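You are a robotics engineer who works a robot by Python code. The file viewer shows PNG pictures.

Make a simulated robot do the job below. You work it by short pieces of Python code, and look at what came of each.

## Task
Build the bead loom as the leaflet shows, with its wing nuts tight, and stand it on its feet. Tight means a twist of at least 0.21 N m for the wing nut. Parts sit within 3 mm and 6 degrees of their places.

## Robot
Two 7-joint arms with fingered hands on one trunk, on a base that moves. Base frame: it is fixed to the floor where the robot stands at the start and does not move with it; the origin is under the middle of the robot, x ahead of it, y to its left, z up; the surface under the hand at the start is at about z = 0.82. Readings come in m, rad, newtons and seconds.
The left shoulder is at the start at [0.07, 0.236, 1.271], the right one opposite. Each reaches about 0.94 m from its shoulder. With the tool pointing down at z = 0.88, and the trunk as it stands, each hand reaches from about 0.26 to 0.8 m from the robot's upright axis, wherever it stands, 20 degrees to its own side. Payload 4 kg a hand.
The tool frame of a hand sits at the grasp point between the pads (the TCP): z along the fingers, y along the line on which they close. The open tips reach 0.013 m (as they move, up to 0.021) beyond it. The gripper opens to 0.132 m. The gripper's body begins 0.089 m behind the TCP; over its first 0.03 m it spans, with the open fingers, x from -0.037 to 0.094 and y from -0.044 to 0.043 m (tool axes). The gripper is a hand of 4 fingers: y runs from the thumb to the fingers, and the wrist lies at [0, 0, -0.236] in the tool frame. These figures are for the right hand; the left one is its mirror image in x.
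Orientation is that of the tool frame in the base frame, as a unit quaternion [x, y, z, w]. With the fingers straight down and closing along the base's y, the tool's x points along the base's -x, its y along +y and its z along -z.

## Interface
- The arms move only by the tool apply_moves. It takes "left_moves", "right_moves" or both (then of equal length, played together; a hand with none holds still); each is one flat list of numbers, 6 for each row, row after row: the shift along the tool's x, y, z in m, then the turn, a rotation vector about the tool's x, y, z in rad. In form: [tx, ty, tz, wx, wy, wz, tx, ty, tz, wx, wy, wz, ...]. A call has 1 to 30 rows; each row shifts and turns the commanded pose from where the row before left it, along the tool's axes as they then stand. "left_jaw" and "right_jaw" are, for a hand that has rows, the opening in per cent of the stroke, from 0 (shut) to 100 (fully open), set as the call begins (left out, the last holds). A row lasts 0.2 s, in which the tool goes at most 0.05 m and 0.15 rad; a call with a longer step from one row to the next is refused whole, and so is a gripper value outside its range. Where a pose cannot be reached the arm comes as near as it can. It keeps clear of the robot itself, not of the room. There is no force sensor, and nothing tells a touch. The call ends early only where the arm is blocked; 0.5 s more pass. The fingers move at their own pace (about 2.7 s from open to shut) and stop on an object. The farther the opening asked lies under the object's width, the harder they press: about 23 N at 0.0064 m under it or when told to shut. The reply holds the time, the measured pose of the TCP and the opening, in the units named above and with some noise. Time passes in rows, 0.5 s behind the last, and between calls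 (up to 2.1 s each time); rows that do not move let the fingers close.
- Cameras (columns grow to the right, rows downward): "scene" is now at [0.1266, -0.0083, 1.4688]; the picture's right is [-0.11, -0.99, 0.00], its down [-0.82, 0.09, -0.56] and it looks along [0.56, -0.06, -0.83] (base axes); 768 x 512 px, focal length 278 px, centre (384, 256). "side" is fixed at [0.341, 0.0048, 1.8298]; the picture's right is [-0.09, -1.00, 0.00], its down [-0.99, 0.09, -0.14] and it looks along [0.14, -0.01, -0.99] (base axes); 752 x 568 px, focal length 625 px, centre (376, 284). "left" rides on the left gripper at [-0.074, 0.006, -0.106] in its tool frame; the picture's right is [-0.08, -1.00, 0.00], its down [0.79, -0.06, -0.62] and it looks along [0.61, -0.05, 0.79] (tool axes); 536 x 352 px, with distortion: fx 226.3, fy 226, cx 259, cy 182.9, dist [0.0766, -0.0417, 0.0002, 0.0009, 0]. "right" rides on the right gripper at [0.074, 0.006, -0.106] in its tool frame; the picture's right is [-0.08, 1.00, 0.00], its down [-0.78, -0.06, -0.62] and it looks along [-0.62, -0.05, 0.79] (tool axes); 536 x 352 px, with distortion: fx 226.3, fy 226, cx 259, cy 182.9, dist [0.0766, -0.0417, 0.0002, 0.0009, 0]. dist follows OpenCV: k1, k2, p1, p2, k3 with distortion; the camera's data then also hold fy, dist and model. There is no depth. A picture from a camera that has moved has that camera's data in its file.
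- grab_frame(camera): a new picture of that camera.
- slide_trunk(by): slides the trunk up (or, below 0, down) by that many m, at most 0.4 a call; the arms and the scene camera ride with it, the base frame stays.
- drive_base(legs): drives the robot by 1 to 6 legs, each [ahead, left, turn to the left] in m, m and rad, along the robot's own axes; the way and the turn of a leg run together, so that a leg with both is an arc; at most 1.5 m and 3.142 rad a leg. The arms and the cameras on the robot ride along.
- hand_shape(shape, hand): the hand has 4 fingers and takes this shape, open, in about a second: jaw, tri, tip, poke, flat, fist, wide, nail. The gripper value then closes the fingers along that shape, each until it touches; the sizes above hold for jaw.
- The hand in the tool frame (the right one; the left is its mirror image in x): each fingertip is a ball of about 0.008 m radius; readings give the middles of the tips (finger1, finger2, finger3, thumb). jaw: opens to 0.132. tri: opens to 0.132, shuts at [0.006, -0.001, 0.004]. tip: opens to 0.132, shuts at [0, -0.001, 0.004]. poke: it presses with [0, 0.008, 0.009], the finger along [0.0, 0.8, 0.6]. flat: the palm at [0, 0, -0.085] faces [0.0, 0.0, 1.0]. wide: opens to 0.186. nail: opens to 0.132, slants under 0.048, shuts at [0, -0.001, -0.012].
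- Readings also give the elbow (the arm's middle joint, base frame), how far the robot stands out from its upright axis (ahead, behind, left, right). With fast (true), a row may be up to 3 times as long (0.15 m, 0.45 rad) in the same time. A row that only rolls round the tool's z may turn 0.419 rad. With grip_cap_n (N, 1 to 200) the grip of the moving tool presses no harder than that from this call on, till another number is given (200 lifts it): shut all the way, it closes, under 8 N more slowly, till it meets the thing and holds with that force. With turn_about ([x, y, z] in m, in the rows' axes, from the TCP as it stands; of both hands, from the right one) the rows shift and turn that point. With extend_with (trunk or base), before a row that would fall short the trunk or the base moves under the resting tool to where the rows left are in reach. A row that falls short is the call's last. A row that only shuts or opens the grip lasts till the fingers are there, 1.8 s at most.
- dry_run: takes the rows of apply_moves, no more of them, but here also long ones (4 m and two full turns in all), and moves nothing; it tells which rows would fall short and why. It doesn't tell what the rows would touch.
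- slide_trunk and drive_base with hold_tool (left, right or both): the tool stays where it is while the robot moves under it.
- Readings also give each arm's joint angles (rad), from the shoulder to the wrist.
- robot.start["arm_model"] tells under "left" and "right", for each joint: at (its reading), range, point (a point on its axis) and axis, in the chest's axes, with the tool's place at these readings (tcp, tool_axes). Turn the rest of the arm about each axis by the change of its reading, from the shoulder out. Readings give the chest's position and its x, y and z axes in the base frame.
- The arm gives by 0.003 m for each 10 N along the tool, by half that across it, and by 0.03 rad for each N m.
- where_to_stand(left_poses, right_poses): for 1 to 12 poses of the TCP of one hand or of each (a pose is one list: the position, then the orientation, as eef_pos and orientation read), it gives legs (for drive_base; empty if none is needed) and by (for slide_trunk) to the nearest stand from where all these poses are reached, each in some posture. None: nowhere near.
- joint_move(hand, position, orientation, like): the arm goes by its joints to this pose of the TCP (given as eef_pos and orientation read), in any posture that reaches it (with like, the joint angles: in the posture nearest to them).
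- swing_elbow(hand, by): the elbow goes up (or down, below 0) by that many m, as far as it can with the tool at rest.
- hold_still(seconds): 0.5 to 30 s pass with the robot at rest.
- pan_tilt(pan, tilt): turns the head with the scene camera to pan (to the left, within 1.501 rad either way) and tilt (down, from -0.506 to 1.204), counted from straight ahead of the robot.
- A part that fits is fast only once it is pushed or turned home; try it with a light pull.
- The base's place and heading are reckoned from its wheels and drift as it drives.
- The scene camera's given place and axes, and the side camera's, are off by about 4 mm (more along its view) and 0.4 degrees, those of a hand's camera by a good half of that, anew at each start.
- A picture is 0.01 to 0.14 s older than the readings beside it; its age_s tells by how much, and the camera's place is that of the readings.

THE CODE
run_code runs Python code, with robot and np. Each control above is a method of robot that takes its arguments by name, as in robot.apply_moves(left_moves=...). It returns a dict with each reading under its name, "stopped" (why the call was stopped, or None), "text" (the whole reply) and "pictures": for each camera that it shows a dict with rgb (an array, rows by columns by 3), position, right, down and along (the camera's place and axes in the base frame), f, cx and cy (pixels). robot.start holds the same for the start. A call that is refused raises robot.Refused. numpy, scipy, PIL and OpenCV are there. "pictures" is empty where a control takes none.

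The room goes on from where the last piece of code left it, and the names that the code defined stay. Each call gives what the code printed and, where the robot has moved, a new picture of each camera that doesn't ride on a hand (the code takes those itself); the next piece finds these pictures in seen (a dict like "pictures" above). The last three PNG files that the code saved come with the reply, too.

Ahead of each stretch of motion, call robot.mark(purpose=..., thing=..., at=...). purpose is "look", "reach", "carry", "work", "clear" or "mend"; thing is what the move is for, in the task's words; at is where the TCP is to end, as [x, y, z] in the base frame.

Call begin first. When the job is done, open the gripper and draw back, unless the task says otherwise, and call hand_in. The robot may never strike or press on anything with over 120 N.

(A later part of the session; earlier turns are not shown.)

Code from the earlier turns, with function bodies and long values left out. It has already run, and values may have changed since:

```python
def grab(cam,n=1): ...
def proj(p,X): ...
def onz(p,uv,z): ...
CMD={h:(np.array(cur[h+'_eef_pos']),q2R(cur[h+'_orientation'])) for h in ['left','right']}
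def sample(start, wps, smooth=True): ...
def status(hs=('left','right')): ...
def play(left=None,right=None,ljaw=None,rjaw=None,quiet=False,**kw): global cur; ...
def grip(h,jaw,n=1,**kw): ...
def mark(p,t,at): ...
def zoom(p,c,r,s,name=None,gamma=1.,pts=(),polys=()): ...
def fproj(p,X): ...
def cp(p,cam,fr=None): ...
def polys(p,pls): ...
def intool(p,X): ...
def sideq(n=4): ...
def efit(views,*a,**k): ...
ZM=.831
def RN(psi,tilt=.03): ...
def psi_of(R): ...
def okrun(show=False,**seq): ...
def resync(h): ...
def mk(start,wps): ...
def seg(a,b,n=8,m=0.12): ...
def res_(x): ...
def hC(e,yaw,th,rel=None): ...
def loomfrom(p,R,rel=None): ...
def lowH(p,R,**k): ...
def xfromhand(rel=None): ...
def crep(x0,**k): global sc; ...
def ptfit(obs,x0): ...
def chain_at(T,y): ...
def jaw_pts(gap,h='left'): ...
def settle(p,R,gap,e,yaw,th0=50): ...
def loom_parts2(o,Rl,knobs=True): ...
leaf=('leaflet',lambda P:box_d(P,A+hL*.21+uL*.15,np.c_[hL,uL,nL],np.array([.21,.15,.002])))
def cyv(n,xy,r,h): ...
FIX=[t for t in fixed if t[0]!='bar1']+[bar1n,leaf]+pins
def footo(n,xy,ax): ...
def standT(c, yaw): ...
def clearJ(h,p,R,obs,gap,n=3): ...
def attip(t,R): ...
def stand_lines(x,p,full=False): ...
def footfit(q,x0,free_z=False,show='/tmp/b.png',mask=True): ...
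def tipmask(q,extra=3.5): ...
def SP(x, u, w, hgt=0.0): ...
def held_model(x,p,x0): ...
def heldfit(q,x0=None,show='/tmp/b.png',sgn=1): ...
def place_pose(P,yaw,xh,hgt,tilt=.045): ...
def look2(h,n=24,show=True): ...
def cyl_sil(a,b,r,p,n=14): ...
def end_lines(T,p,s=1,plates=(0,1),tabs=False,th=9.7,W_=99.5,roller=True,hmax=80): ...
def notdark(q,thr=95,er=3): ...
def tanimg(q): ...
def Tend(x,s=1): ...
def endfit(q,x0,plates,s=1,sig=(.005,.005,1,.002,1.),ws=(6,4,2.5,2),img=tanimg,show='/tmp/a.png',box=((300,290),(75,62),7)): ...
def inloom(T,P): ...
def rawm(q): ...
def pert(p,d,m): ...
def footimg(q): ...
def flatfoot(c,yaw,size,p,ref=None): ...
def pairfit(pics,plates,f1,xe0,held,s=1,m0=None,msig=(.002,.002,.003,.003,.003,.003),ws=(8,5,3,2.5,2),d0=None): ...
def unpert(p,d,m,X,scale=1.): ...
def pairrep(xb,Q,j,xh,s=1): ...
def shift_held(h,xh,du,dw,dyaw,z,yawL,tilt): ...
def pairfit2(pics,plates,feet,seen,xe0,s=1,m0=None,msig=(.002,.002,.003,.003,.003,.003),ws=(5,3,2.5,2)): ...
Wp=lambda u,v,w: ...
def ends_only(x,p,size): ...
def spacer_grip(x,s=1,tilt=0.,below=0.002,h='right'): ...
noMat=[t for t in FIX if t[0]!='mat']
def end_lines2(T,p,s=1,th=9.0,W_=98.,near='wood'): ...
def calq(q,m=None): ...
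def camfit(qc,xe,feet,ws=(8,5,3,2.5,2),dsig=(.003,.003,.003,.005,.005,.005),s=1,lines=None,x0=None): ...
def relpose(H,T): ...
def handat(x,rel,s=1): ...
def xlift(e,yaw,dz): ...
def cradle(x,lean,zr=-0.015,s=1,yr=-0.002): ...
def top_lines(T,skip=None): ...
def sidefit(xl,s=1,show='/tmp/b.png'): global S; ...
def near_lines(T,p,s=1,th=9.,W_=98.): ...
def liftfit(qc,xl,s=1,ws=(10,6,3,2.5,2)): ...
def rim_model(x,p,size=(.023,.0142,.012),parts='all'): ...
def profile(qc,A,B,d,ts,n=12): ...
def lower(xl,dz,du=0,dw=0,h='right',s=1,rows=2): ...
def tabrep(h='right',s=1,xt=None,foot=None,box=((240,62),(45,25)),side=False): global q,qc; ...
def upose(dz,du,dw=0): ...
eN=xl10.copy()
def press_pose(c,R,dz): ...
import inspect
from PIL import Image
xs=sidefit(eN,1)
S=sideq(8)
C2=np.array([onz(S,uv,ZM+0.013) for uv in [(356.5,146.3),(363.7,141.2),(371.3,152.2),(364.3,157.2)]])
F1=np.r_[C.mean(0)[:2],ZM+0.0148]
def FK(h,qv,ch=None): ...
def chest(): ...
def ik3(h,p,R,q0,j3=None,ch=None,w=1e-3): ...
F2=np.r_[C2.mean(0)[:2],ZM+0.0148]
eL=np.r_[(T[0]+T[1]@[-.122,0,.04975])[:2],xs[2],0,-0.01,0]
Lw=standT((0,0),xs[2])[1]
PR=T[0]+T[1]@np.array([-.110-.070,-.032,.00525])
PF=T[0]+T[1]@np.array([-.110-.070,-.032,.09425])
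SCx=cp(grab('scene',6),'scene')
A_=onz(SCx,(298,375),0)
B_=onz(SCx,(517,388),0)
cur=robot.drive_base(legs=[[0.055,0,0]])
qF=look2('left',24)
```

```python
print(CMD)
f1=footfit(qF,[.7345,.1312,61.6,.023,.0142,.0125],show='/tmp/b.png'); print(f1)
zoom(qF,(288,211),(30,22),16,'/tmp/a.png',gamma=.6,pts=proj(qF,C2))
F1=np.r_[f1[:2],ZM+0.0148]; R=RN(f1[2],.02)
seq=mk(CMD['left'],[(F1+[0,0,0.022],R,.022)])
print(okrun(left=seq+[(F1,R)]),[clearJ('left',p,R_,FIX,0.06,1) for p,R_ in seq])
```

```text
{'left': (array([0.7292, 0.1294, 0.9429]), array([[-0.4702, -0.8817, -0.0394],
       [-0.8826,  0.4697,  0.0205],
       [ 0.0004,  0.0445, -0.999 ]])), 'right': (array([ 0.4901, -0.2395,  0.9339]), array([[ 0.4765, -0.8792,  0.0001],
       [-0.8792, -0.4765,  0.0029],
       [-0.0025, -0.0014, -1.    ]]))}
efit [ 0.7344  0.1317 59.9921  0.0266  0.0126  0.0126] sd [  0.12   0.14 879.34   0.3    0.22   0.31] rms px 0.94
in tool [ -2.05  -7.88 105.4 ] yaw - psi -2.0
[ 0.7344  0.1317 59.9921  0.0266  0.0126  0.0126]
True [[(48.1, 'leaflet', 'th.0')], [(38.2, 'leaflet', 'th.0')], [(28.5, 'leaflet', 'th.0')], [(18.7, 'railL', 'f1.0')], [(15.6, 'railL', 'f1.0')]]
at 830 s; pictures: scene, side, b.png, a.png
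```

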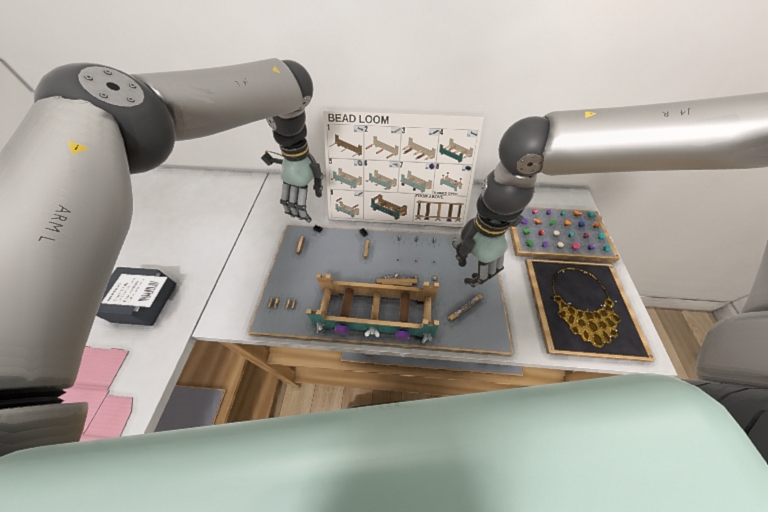

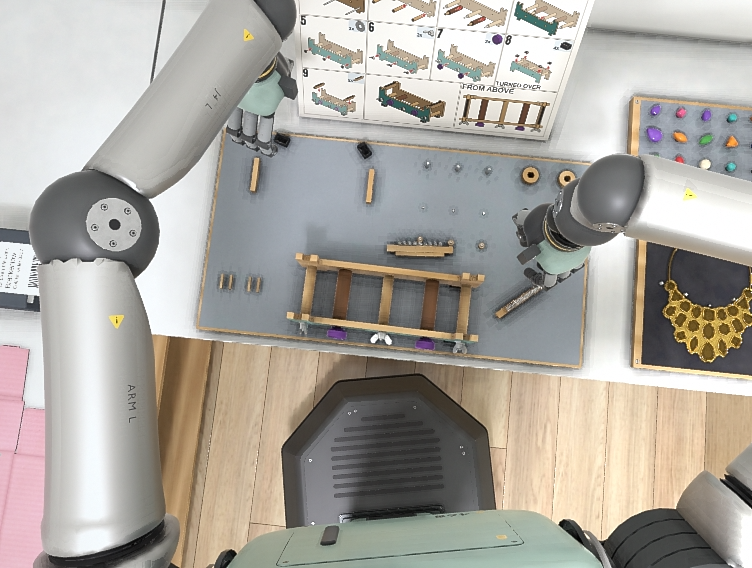

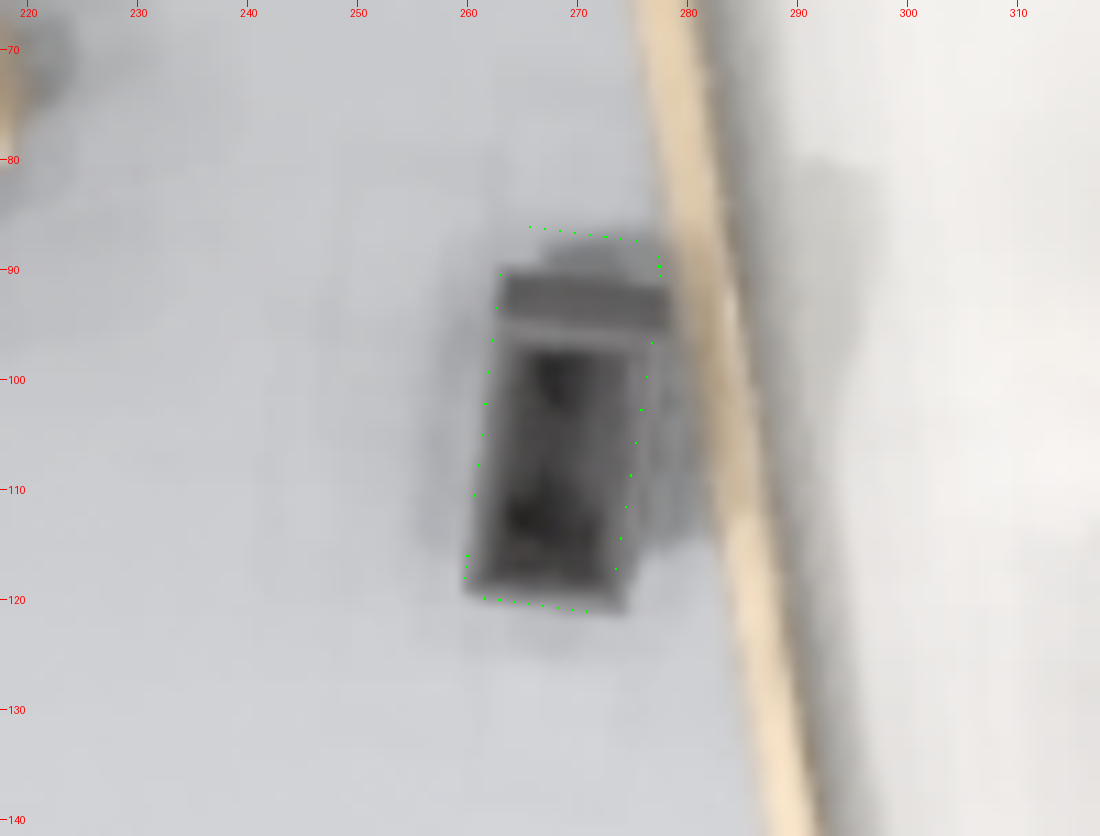

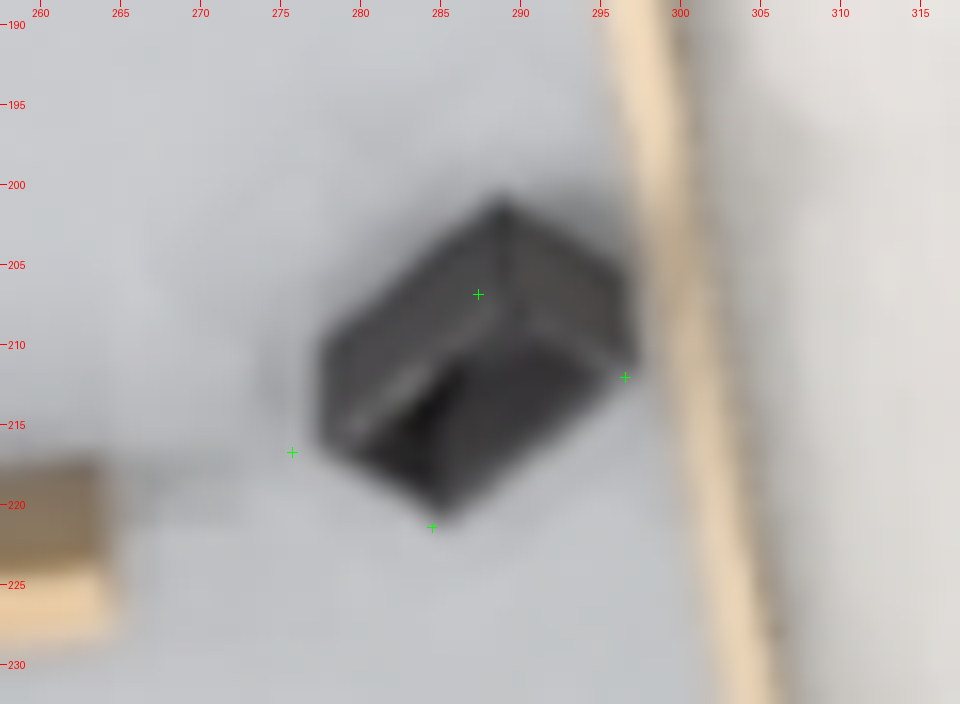

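```python
def corners(q,uvs,z=ZM+.013):
    C=np.array([onz(q,uv,z) for uv in uvs]); a=(C[0]+C[1]-C[2]-C[3])/2; b=(C[1]+C[2]-C[0]-C[3])/2
    ya=np.degrees(np.arctan2(a[1],a[0])); yb=np.degrees(np.arctan2(b[1],b[0]))
    print('centre',C.mean(0).round(4),'L',round(np.linalg.norm(a)*1e3,2),'W',round(np.linalg.norm(b)*1e3,2),'yaw',round(ya,2),round((yb+90)%180,2),'in tool',(intool(q,C.mean(0))*1e3).round(2) if 'tool' in q else '')
    return np.r_[C.mean(0)[:2],ya]
f1c=corners(qF,[(262.6,94.6),(278.4,95.8),(274.6,121.6),(259.5,119.6)])
err=qF['tool'][0]-CMD['left'][0]
F1=np.r_[f1c[:2]-0.5*err[:2],ZM+0.0148]; R=RN(61.3,.02); print(F1)
seq=mk(CMD['left'],[(F1+[0,0,0.02],R,.016)])
assert okrun(left=seq+[(F1,R)])
mark('reach','foot',F1)
play(left=seq,ljaw=0.023); print(cur['left_fingertips'])
q=look2('left',16); zoom(q,(259,150),(60,45),9,'/tmp/a.png',gamma=.5)
```

```text
centre [0.7342 0.13   0.844 ] L 23.09 W 14.07 yaw 60.34 61.27 in tool [-0.44 -8.19 98.38]
[0.7333 0.129  0.8458]
left t=831.9 pos [0.7319 0.1298 0.8649] err mm [-1.4  0.8 -0.9] rot mrad [5.3 0.5 3.4] open 0.0236 q [1.616, 0.044, -2.227, 0.763, -1.14, 0.492, -1.262]
[[-0.0235, 0.0179, 0.0054], [-0.0006, 0.0177, 0.0035], [0.0229, 0.0185, 0.0044], [-0.0004, -0.0169, 0.0009]]
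  psi 61.4 tcp [0.7316 0.1308 0.8657] pos err [-1.67  1.73 -0.06] rot err [4.4 2.4 1.6] tips [ -0.6  17.7   3.5  -0.4 -16.9   0.9]
at 832 s; pictures: scene, side, a.png
```

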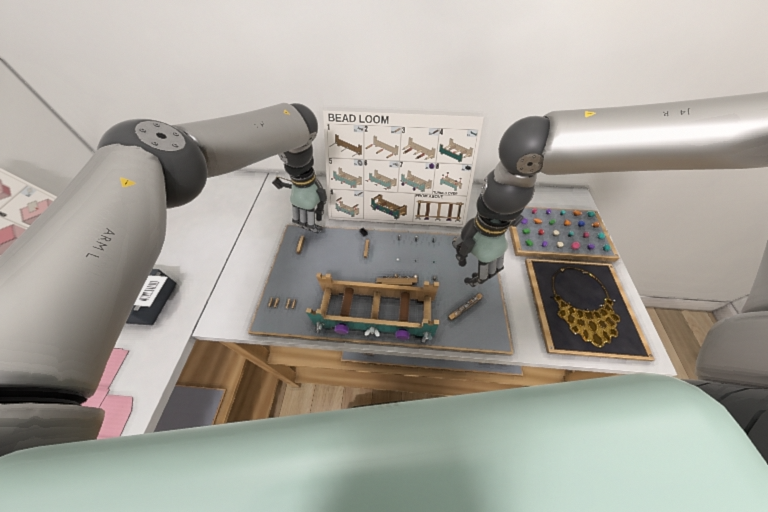

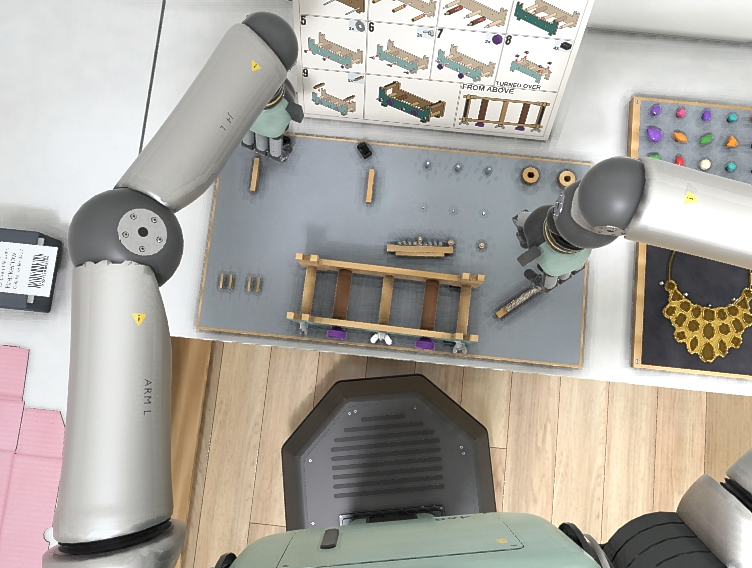

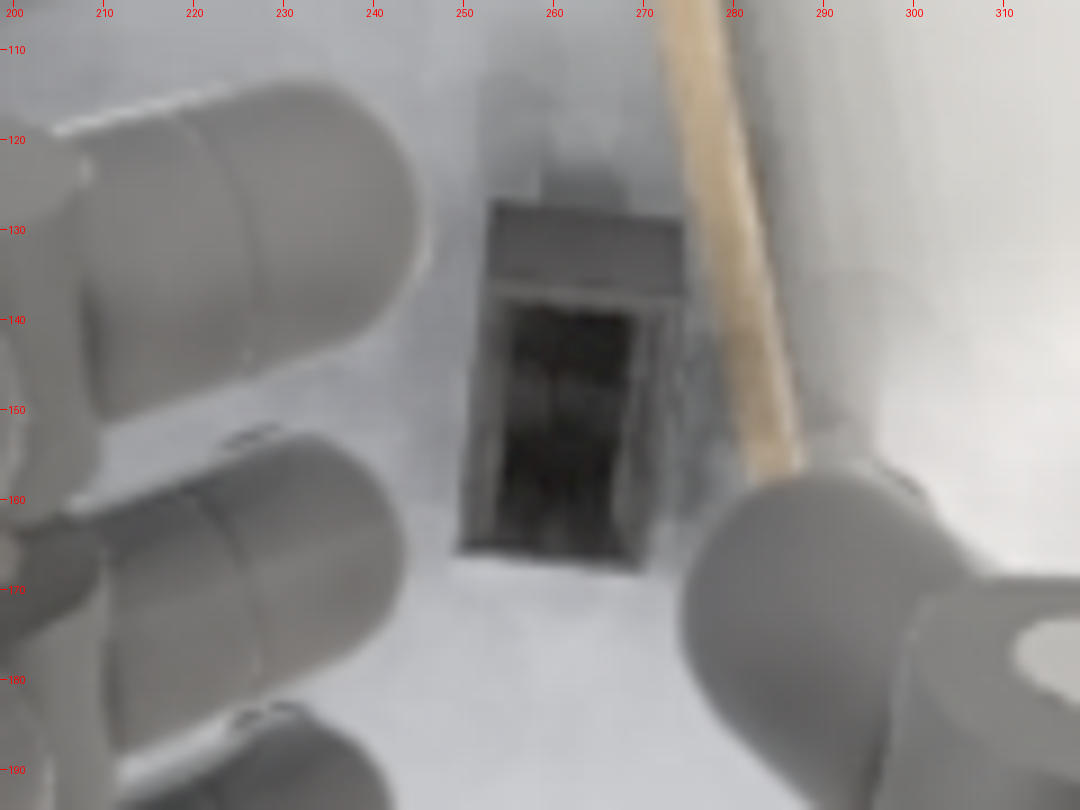

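```python
f1c=corners(q,[(252.3,135.7),(274.6,137.3),(270.2,168.3),(249.3,166.0)])
print(onz(q,(252.8,126.6),ZM+.001),onz(q,(274.3,128.8),ZM+.001), onz(q,(252.3,135.7),ZM+.013))
print(proj(q,q['tool'][0]+q['tips']@q['tool'][1].T))
# tip ball centres from the picture, for the mount's offset
```

```text
centre [0.7317 0.1296 0.844 ] L 22.82 W 14.04 yaw 60.27 60.58 in tool [ 0.99 -1.13 21.71]
[0.7313 0.1434 0.832 ] [0.7437 0.1364 0.832 ] [0.7313 0.1428 0.844 ]
[[229.2477 125.1431]
 [229.4786 164.1161]
 [228.4712 193.7718]
 [289.3685 170.7977]]
at 832 s; pictures: none, as the robot has not moved
```

```python
p,R=CMD['left']; R2=RN(60.7,.02); pg=np.r_[p[:2],0.8462]
seq=sample(CMD['left'],[(pg+[0,0,.004],R2,.008),(pg,None,.004)],False)
assert okrun(left=seq)
play(left=seq,ljaw=0.026,grip_cap_n=4); print(cur['left_fingertips'])
q=look2('left',16); zoom(q,(259,160),(60,45),9,'/tmp/a.png',gamma=.5)
```

```text
left t=832.8 pos [0.7315 0.1294 0.8457] err mm [-1.8  0.4 -0.5] rot mrad [4.2 2.3 3.9] open 0.0248 q [1.578, 0.023, -2.25, 0.716, -1.114, 0.501, -1.274]
[[-0.0235, 0.0213, 0.0046], [-0.0006, 0.0214, 0.0044], [0.024, 0.0212, 0.0052], [0.0, -0.0217, 0.0041]]
  psi 60.88 tcp [0.7328 0.1316 0.8451] pos err [-0.55  2.61 -1.06] rot err [5.2 4.1 3. ] tips [ -0.6  21.4   4.4   0.  -21.7   4.1]
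at 833 s; pictures: scene, side, a.png
```

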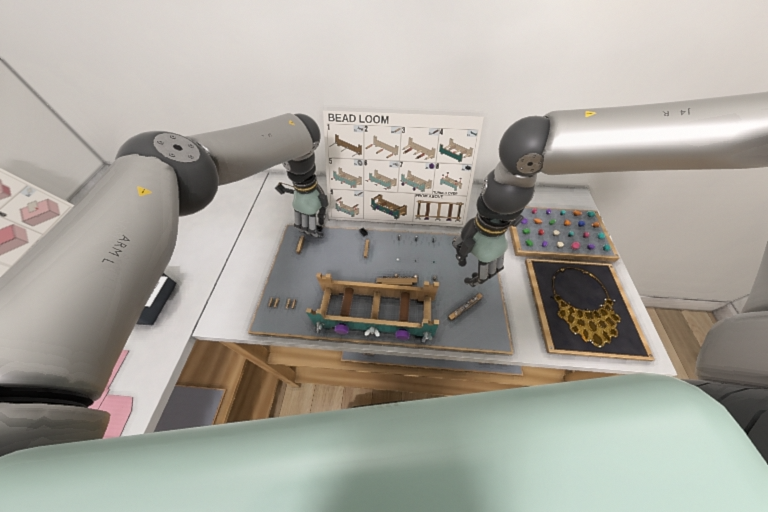

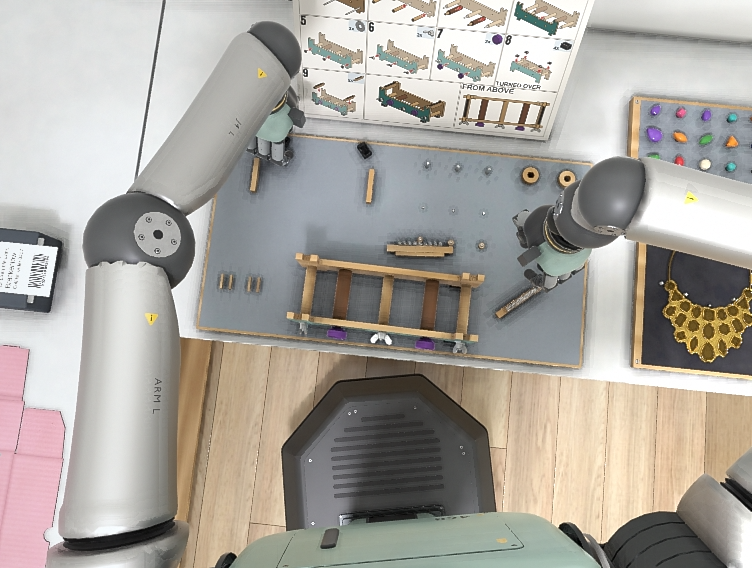

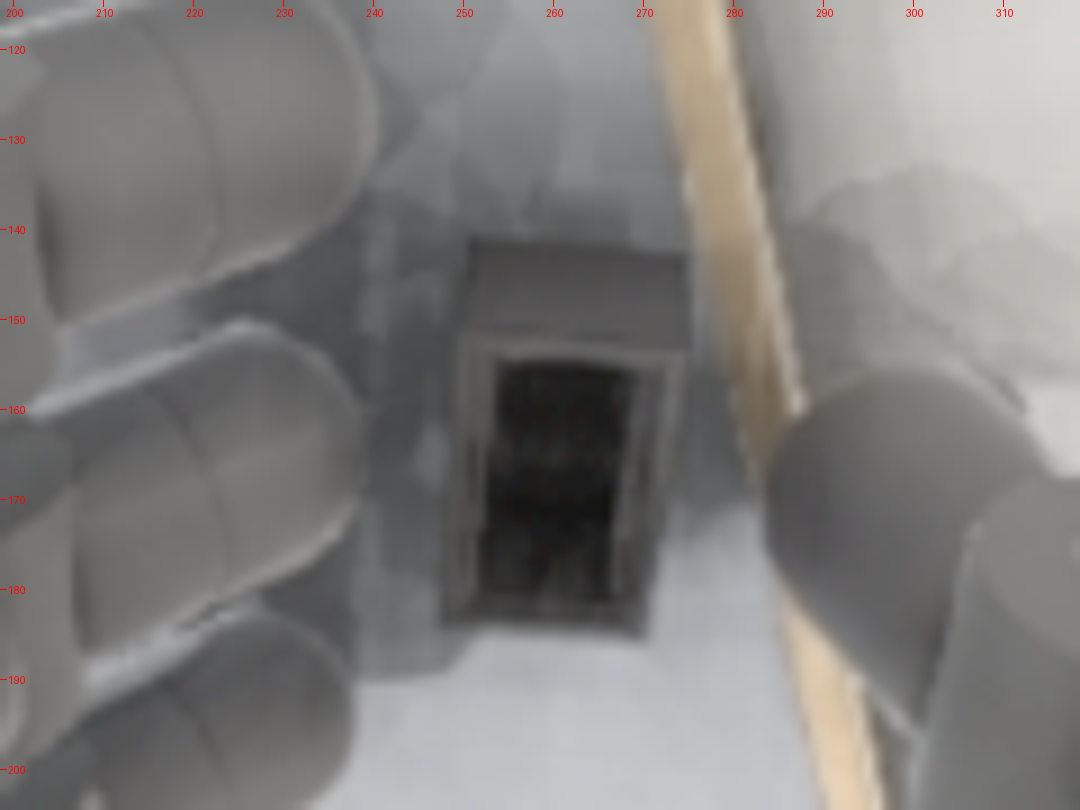

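```python
f1c=corners(q,[(249.3,151.6),(274.8,153.6),(270.6,186),(247.3,183.8)])
grip('left',0.010,1,grip_cap_n=4); print(cur['left_fingertips'])
q=look2('left',16); zoom(q,(259,160),(60,45),9,'/tmp/a.png',gamma=.5)
```

```text
centre [0.7329 0.1313 0.844 ] L 22.51 W 14.05 yaw 61.04 60.31 in tool [ 0.22 -0.26  1.13]
left t=834.3 pos [0.7316 0.1295 0.846 ] err mm [-1.7  0.5 -0.2] rot mrad [ 3.5 -0.5  3.9] open 0.0102 q [1.578, 0.023, -2.25, 0.717, -1.114, 0.499, -1.274]
[[-0.0227, 0.0109, 0.005], [-0.0002, 0.0154, 0.0065], [0.0222, 0.0116, 0.0052], [0.0, -0.0143, 0.0028]]
  psi 60.91 tcp [0.7329 0.1318 0.8454] pos err [-0.45  2.78 -0.77] rot err [5.1 3.5 3.6] tips [ -0.2  15.4   6.5   0.  -14.3   2.8]
at 834 s; pictures: scene, side, a.png
```

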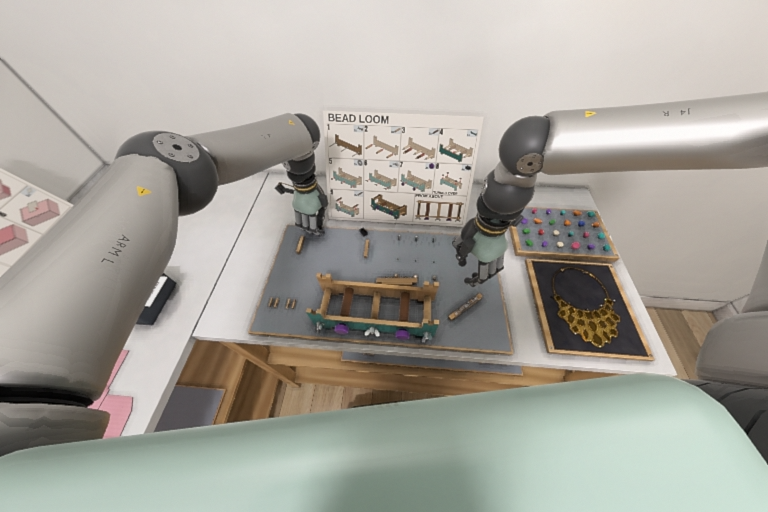

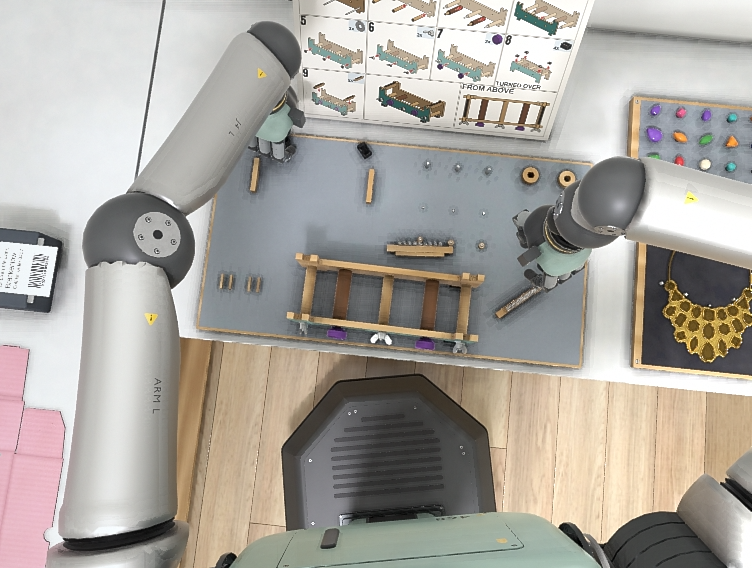

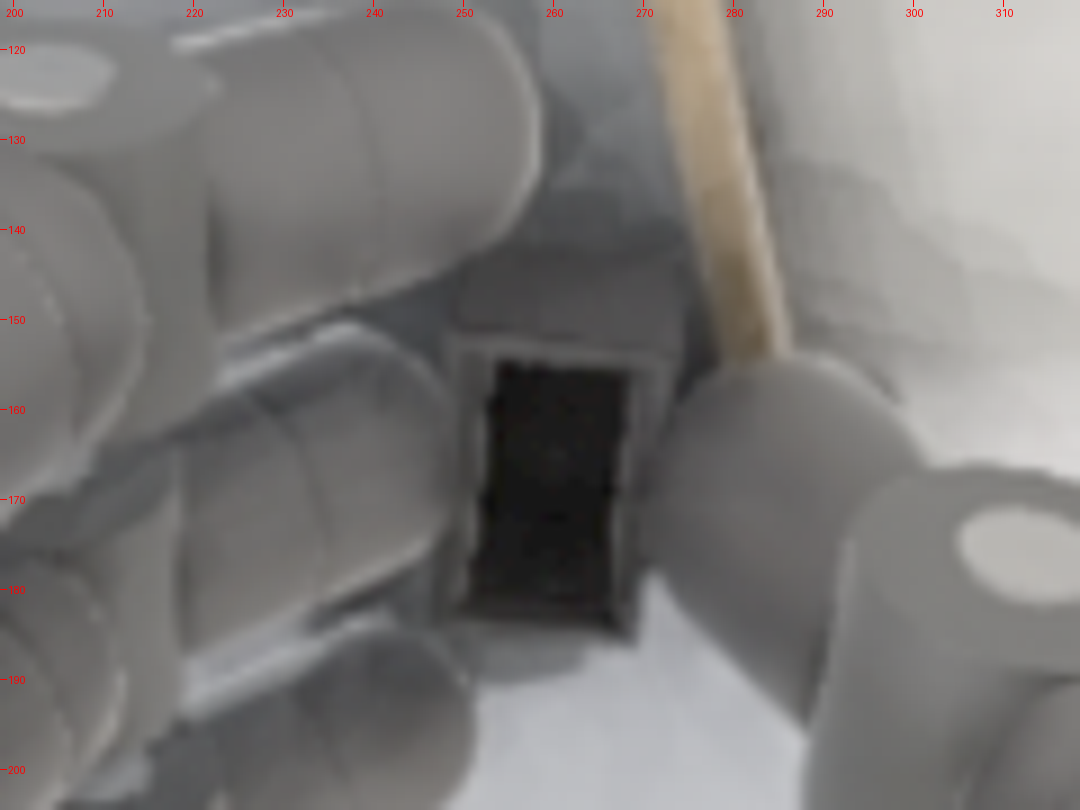

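```python
xs=sidefit(np.r_[xs,eN[3:]],1,show=None); xs6=np.r_[xs,eN[3:]]; T=Tend(xs6,1)
obsL=loom_parts2(*T); 
for off in (52,56,60,64,70):
    PR=T[0]+T[1]@np.array([-.110-off*1e-3,-.032,.00525]); PF=T[0]+T[1]@np.array([-.110-off*1e-3,-.032,.09425])
    print(off,PR[:2].round(4),PF[:2].round(4))
    for nm,P in (('R',PR),('F',PF)):
        for g in (0.006,0.024): print('   ',nm,g,clearJ('left',np.r_[P[:2],.8455],RN(78.2,.02),obsL+noMat,g,3))
    e_=eL+np.r_[-Lw[:2,0]*off*1e-3,0,0.003,0.01,0]; pc_,Rc_=cradle(e_,11,-.013,-1)
    print('    cradle',pc_.round(4),clearJ('left',pc_,Rc_,noMat,.022,2))
```

```text
efit [  0.4231  -0.1363 -11.7964] sd [ 0.14  0.15 50.16] rms px 0.25
52 [0.5248 0.1323] [0.4376 0.1505]
    R 0.006 [(-1.4, 'spacer0', 'f3.1'), (-0.4, 'wood', 'f3.0'), (9.2, 'wood post', 'f3.2')]
    R 0.024 [(-1.4, 'spacer0', 'f3.1'), (7.5, 'wood', 'f3.0'), (10.2, 'wood post', 'f3.2')]
    F 0.006 [(-9.4, 'nut0', 'f3.0'), (-1.4, 'teal', 'f3.0'), (5.5, 'rod0', 'f3.0')]
    F 0.024 [(-4.9, 'nut0', 'f3.0'), (6.5, 'teal', 'f3.0'), (9.4, 'teal post', 'f3.2')]
    cradle [0.4828 0.1531 0.8529] [(6.3, 'rail4', 'f2.0'), (15.5, 'rail3', 'f2.0')]
56 [0.5256 0.1362] [0.4385 0.1544]
    R 0.006 [(0.1, 'wood', 'f3.0'), (2.5, 'spacer0', 'f3.1'), (9.4, 'wood post', 'f3.2')]
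    R 0.024 [(2.6, 'spacer0', 'f3.1'), (7.8, 'wood', 'f3.0'), (10.2, 'rail4', 'f1.0')]
    F 0.006 [(-5.7, 'nut0', 'f3.1'), (-0.8, 'teal', 'f3.0'), (8.5, 'teal post', 'f3.2')]
    F 0.024 [(-2.2, 'nut0', 'f3.0'), (6.8, 'teal', 'f3.0'), (9.5, 'teal post', 'f3.2')]
    cradle [0.4836 0.157  0.8529] [(3.7, 'rail4', 'f2.0'), (13.0, 'rail3', 'f2.0')]
60 [0.5264 0.1401] [0.4393 0.1583]
    R 0.006 [(2.2, 'wood', 'f3.0'), (6.5, 'spacer0', 'f3.1'), (10.1, 'wood post', 'f3.2')]
    R 0.024 [(6.6, 'spacer0', 'f3.1'), (7.2, 'rail4', 'f1.0'), (9.0, 'wood', 'f3.0')]
    F 0.006 [(-1.7, 'nut0', 'f3.1'), (1.5, 'teal', 'f3.0'), (9.3, 'teal post', 'f3.2')]
    F 0.024 [(1.1, 'nut0', 'f3.0'), (8.0, 'teal', 'f3.0'), (10.3, 'teal post', 'f3.2')]
    cradle [0.4845 0.1609 0.8529] [(1.4, 'rail4', 'f2.0'), (10.4, 'rail3', 'f2.0')]
64 [0.5272 0.144 ] [0.4401 0.1622]
    R 0.006 [(5.2, 'wood', 'f3.0'), (10.5, 'spacer0', 'f3.1'), (10.8, 'rail4', 'f1.0')]
    R 0.024 [(4.8, 'rail4', 'f1.0'), (10.6, 'spacer0', 'f3.1'), (10.9, 'wood', 'f3.0')]
    F 0.006 [(2.3, 'nut0', 'f3.1'), (4.6, 'teal', 'f3.0'), (10.8, 'teal post', 'f3.2')]
    F 0.024 [(4.5, 'nut0', 'f3.0'), (10.1, 'teal', 'f3.0'), (11.1, 'teal post', 'body')]
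    cradle [0.4853 0.1648 0.8529] [(0.5, 'rail4', 'f2.0'), (7.9, 'rail3', 'f2.0')]
70 [0.5284 0.1499] [0.4413 0.1681]
    R 0.006 [(9.7, 'rail4', 'f1.0'), (10.4, 'wood', 'f3.0'), (12.1, 'wood post', 'body')]
    R 0.024 [(3.1, 'rail4', 'f1.0'), (10.8, 'rail3', 'f1.0'), (12.1, 'wood post', 'body')]
    F 0.006 [(8.3, 'nut0', 'f3.1'), (10.0, 'teal', 'f3.0'), (12.3, 'teal post', 'body')]
    F 0.024 [(10.0, 'nut0', 'f3.0'), (12.3, 'teal post', 'body'), (14.2, 'teal', 'f3.0')]
    cradle [0.4865 0.1707 0.8529] [(0.7, 'rail4', 'f2.0'), (4.0, 'rail3', 'f2.0')]
at 834 s; pictures: none, as the robot has not moved
```

```python
off=63
PR=T[0]+T[1]@np.array([-.110-off*1e-3,-.032,.00525]); PF=T[0]+T[1]@np.array([-.110-off*1e-3,-.032,.09425]); yawL=xs[2]
p,R=CMD['left']; Rh=RN(90+yawL,.02)
seq=mk(CMD['left'],[(p+[0,0,.008],None,.004),(p+[-.008,0,.028],None,.012),(np.r_[PR[:2]+[0.03,0.012],0.875],Rh,.035),(np.r_[PR[:2]+[0,0.003],0.856],None,.012)])
print(len(seq),[clearJ('left',p_,R_,obsL+noMat,0.008,1)[0][:2] for p_,R_ in seq])
assert okrun(left=seq)
mark('carry','foot',np.r_[PR[:2],0.846])
play(left=seq); print(cur['left_fingertips'])
q=look2('left',24); Image.fromarray(q['rgb']).resize((1072,704),Image.BICUBIC).save('/tmp/a.png')
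xh=heldfit(q,[0.0002,0.0003,.007,0,0,.02,.0228,.0142,.012])
```

```text
14 [(21.6, 'railL'), (24.3, 'railL'), (27.5, 'railL'), (25.4, 'railL'), (19.6, 'railL'), (20.2, 'railL'), (28.7, 'railL'), (23.9, 'wood post'), (15.5, 'wood post'), (13.4, 'wood'), (10.9, 'wood'), (8.3, 'wood'), (6.8, 'wood'), (6.7, 'wood')]
left t=838.4 pos [0.5261 0.147  0.8569] err mm [-0.9  1.   0.9] rot mrad [ 2.6  3.9 -1.1] open 0.0114 q [1.641, 0.539, -1.995, 1.859, -1.19, -0.033, -0.483]
[[-0.0229, 0.0121, 0.0049], [-0.0003, 0.014, 0.0061], [0.0222, 0.0116, 0.0052], [0.0001, -0.0164, 0.0027]]
  psi 77.94 tcp [0.5273 0.1488 0.8578] pos err [0.26 2.71 1.82] rot err [-0.8  1.3 -4.7] tips [ -0.3  14.    6.1   0.1 -16.4   2.7]
held: xyz [ 0.05 -1.1   6.94] yaw 1.3 pitch,roll [0.002 0.028] size [23.05 14.26 12.05]
at 838 s; pictures: scene, side, a.png, b.png
```

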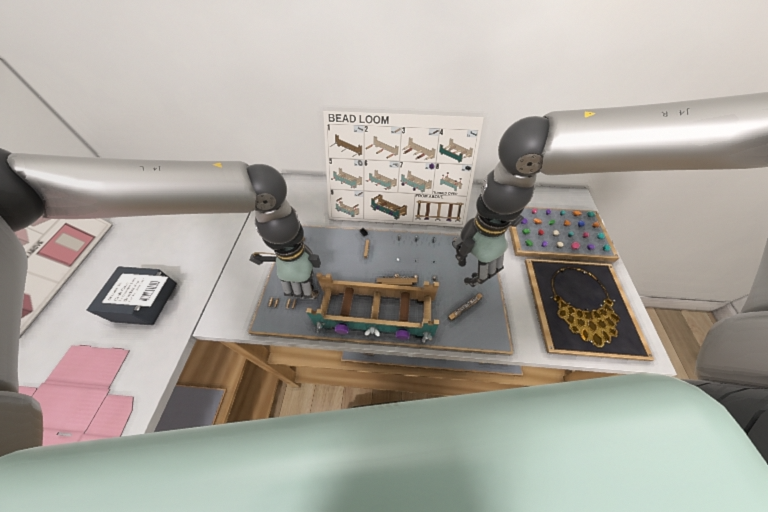

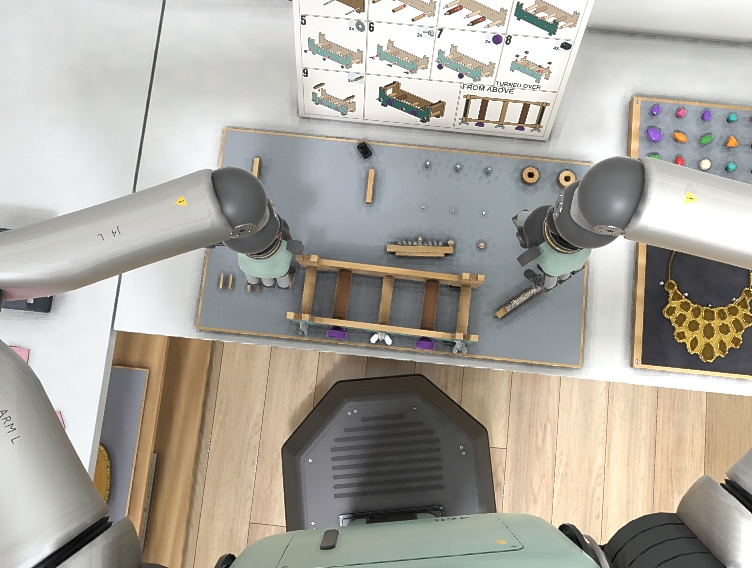

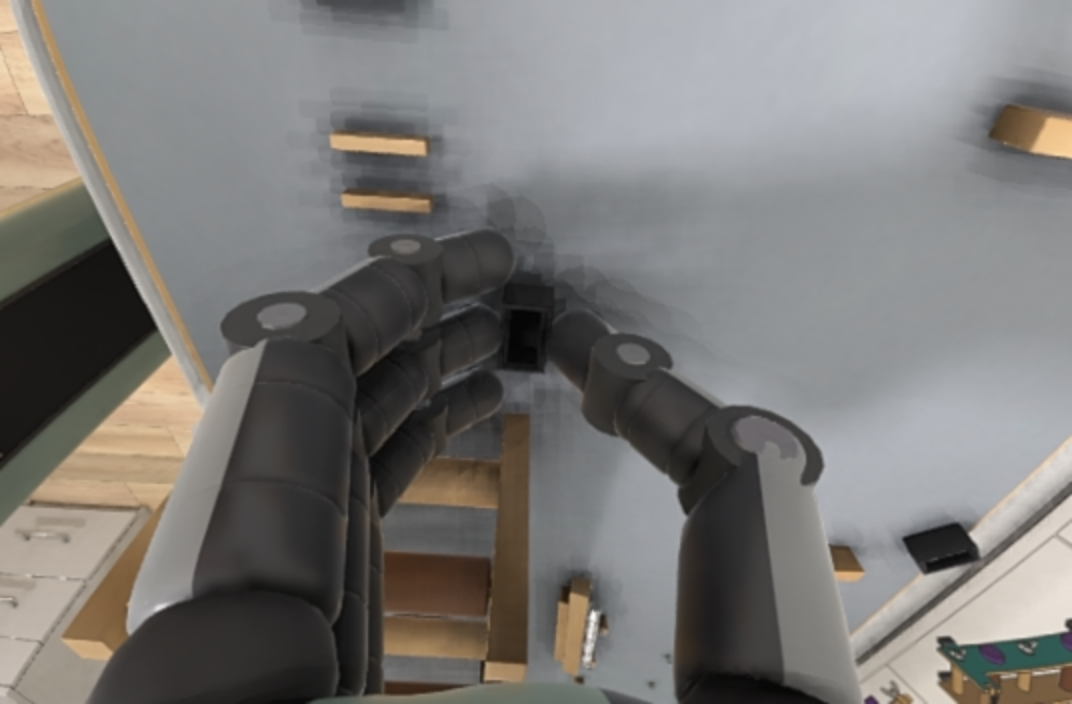

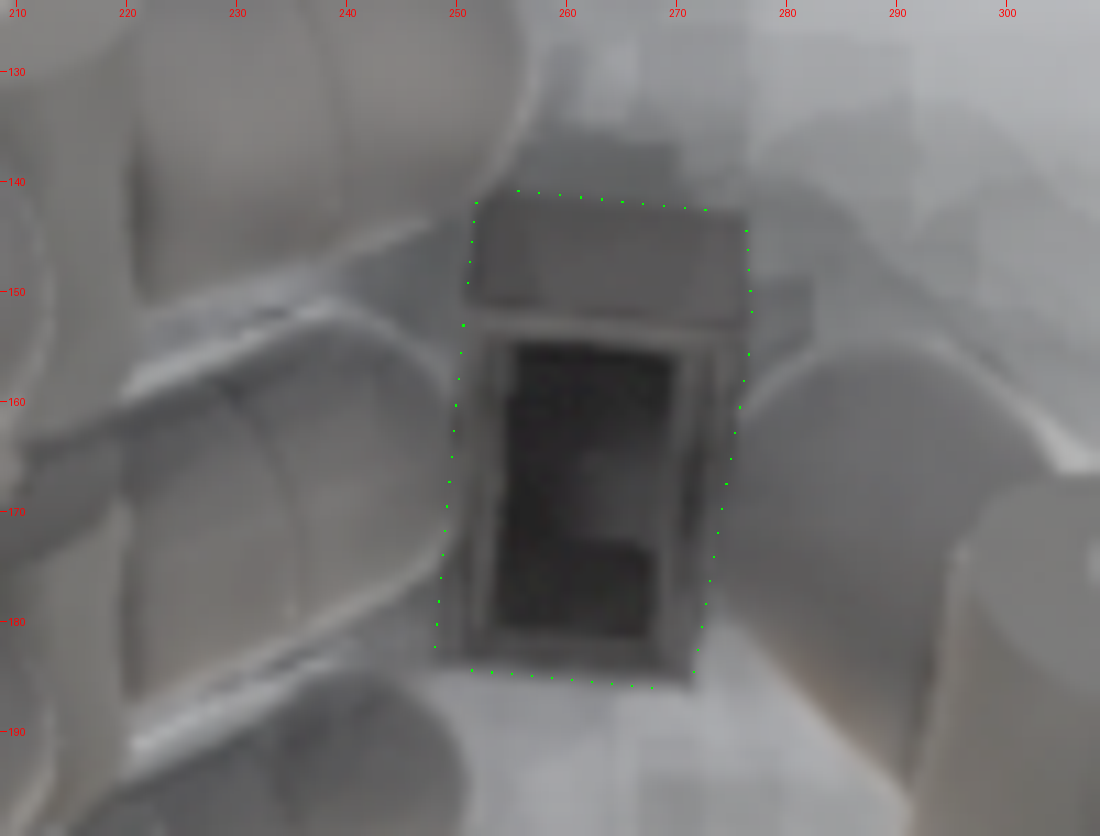

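```python
qH1=q; mLc=np.zeros(6)
eL=np.r_[(T[0]+T[1]@[-.122,0,.04975])[:2],xs[2],0.001,-0.009,0]
def left_lines(T,p,plates=(0,),th=9.,W_=98.,hmax=70):
    o,R=T; W=lambda u,v,w:o+R@np.array([-u,v,w+.75])*1e-3; out=[]
    for k in plates:
        w0,w1=((0,th),(W_-th,W_))[k]
        for w in (w0,w1): out.append(seg(W(139.5,-17,w),W(139.5,hmax-32,w),24))
        out.append(seg(W(139.5,-18,w0),W(139.5,-18,w1),5,.25))
    out+=cyl_sil(W(122,0,14),W(122,0,85),.008,p,24)
    return out
m=lambda x,p,j:left_lines(Tend(np.r_[x[:3],eL[3:]],-1),p,th=x[3],hmax=88)
xe=efit([tanimg(q)],m,np.r_[eL[:3],9.],(.005,.005,.3,.5),ws=(8,5,3,2.5,2)); print(xe,eL)
zoom(q,(235,250),(70,100),5,'/tmp/a.png',gamma=.6,polys=polys(q,m(xe,q,0)))
Te=Tend(np.r_[xe[:3],eL[3:]],-1); t,R=q['tool']; print(inloom(Te,t+R@xh[:3]), psi_of(R)-xh[3])
```

```text
efit [  0.4733   0.1025 -11.7931   9.002 ] sd [  0.49   3.9  299.8  319.04] rms px 0.10
[  0.4733   0.1025 -11.7931   9.002 ] [  0.473    0.1025 -11.7964   0.001   -0.009    0.    ]
[-178.34  -12.63    5.44] 76.63338124873539
at 838 s; pictures: a.png
```

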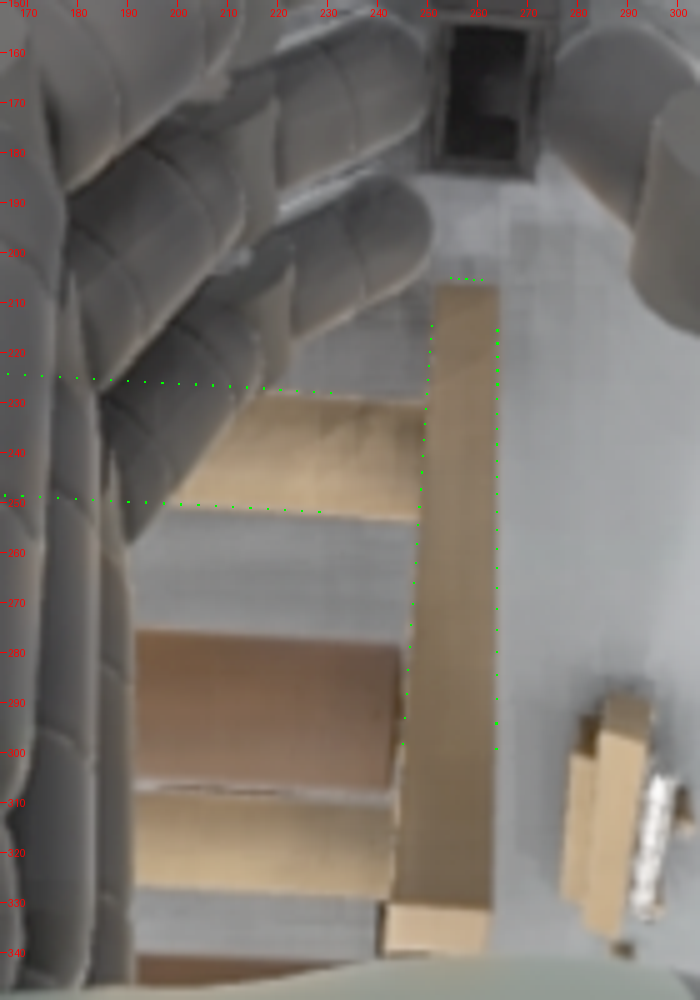

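```python
def handmask(q,h,gap,extra=3):
    H,lab=jaw_pts(gap,h); H=H[lab!='body']; t,R=q['tool']; P=t+H[:,:3]@R.T; d=(P-q['position'])@q['along']; k=d>0.02
    uv=fproj(q,P[k]); r=q['f']*H[k,3]/d[k]+extra
    return lambda e:((np.linalg.norm(e[:,None]-uv[None],axis=2)>r[None]).all(1)&(e[:,1]<338)&(e[:,1]>2))*1.
def tanL(q,gap):
    p=dict(q); g=q['rgb'].astype(float); p['img']=((g[...,0]-g[...,2])*5)[...,None]; p['mask']=handmask(q,'left',gap); return p
def left_lines(T,p,plates=(0,),th=9.,W_=98.,hmax=88,roller=True):
    o,R=T; W=lambda u,v,w:o+R@np.array([-u,v,w+.75])*1e-3; out=[]
    for k in plates:
        w0,w1=((0,th),(W_-th,W_))[k]
        for w in (w0,w1): out.append(seg(W(139.5,-17,w),W(139.5,hmax-32,w),24))
        out.append(seg(W(139.5,-18,w0),W(139.5,-18,w1),5,.25))
    out+=cyl_sil(W(122,0,12),W(122,0,86),.008,p,30)
    return out
m=lambda x,p,j:left_lines(Tend(np.r_[x[:3],eL[3:]],-1),p,th=x[3])
xe=efit([tanL(q,.008)],m,np.r_[eL[:3],9.],(.005,.005,2,.5),ws=(5,3,2.5,2)); print(xe,eL)
zoom(q,(235,250),(70,100),5,'/tmp/a.png',gamma=.6,polys=polys(q,m(xe,q,0)))
Te=Tend(np.r_[xe[:3],eL[3:]],-1); t,R=q['tool']; print(inloom(Te,t+R@xh[:3]), psi_of(R)-xh[3])
```

```text
efit [  0.4731   0.1024 -12.6667   9.1449] sd [  0.09   0.34 532.08  71.39] rms px 0.16
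[  0.4731   0.1024 -12.6667   9.1449] [  0.473    0.1025 -11.7964   0.001   -0.009    0.    ]
[-179.18  -12.63    6.16] 76.63338124873539
at 838 s; pictures: a.png
```

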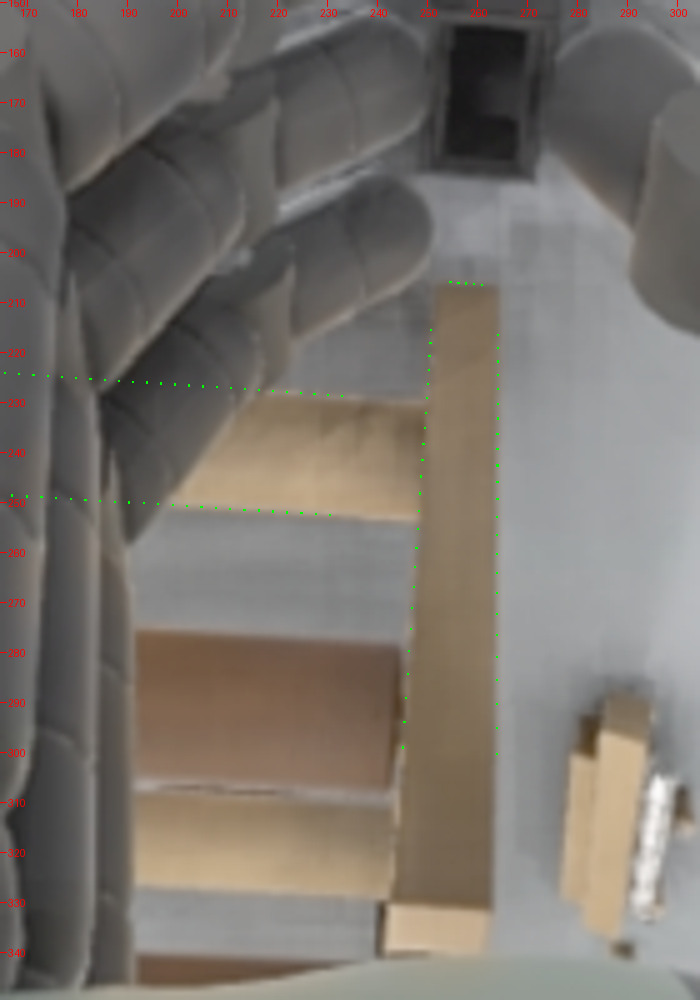

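```python
pn,Rn=shift_held('left',xh,5.5,-0.4,1.0,0.8452,yawL,0.028)
seq=[(pn+[0,0,.005],Rn),(pn+[0,0,.002],Rn),(pn,Rn)]
print([clearJ('left',p_,R_,obsL+noMat,0.008,1)[0][:2] for p_,R_ in seq]); assert okrun(left=seq)
play(left=seq); print(cur['left_fingertips'])
q=look2('left',24); xh=heldfit(q,xh)
xe=efit([tanL(q,.008)],m,xe,(.005,.005,2,.5),ws=(5,3,2.5,2))
zoom(q,(235,230),(70,100),5,'/tmp/a.png',gamma=.6,polys=polys(q,m(xe,q,0)))
Te=Tend(np.r_[xe[:3],eL[3:]],-1); t,R=q['tool']; print(inloom(Te,t+R@xh[:3]), psi_of(R)-xh[3])
```

```text
[(1.7, 'wood'), (2.2, 'wood'), (2.9, 'wood')]
left t=839.5 pos [0.5265 0.1416 0.8457] err mm [0.2 1.  0.5] rot mrad [ 3.5  5.8 -5.7] open 0.0092 q [1.616, 0.515, -1.995, 1.829, -1.183, -0.035, -0.469]
[[-0.0229, 0.0121, 0.0049], [-0.0003, 0.014, 0.0061], [0.0222, 0.0116, 0.0052], [-0.0002, -0.0142, 0.0043]]
  psi 78.94 tcp [0.5269 0.1425 0.8467] pos err [0.62 1.93 1.48] rot err [-0.4  2.9 -4.6] tips [ -0.3  14.    6.1  -0.2 -14.2   4.3]
held: xyz [-0.68 -1.76  7.05] yaw 0.66 pitch,roll [-0.002  0.005] size [22.08 11.9  11.98]
efit [  0.4733   0.1037 -13.3234   8.9244] sd [  0.09   0.35 533.33  67.65] rms px 0.14
[-173.03  -23.96    5.  ] 78.277635160947
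at 839 s; pictures: scene, side, b.png, a.png
```

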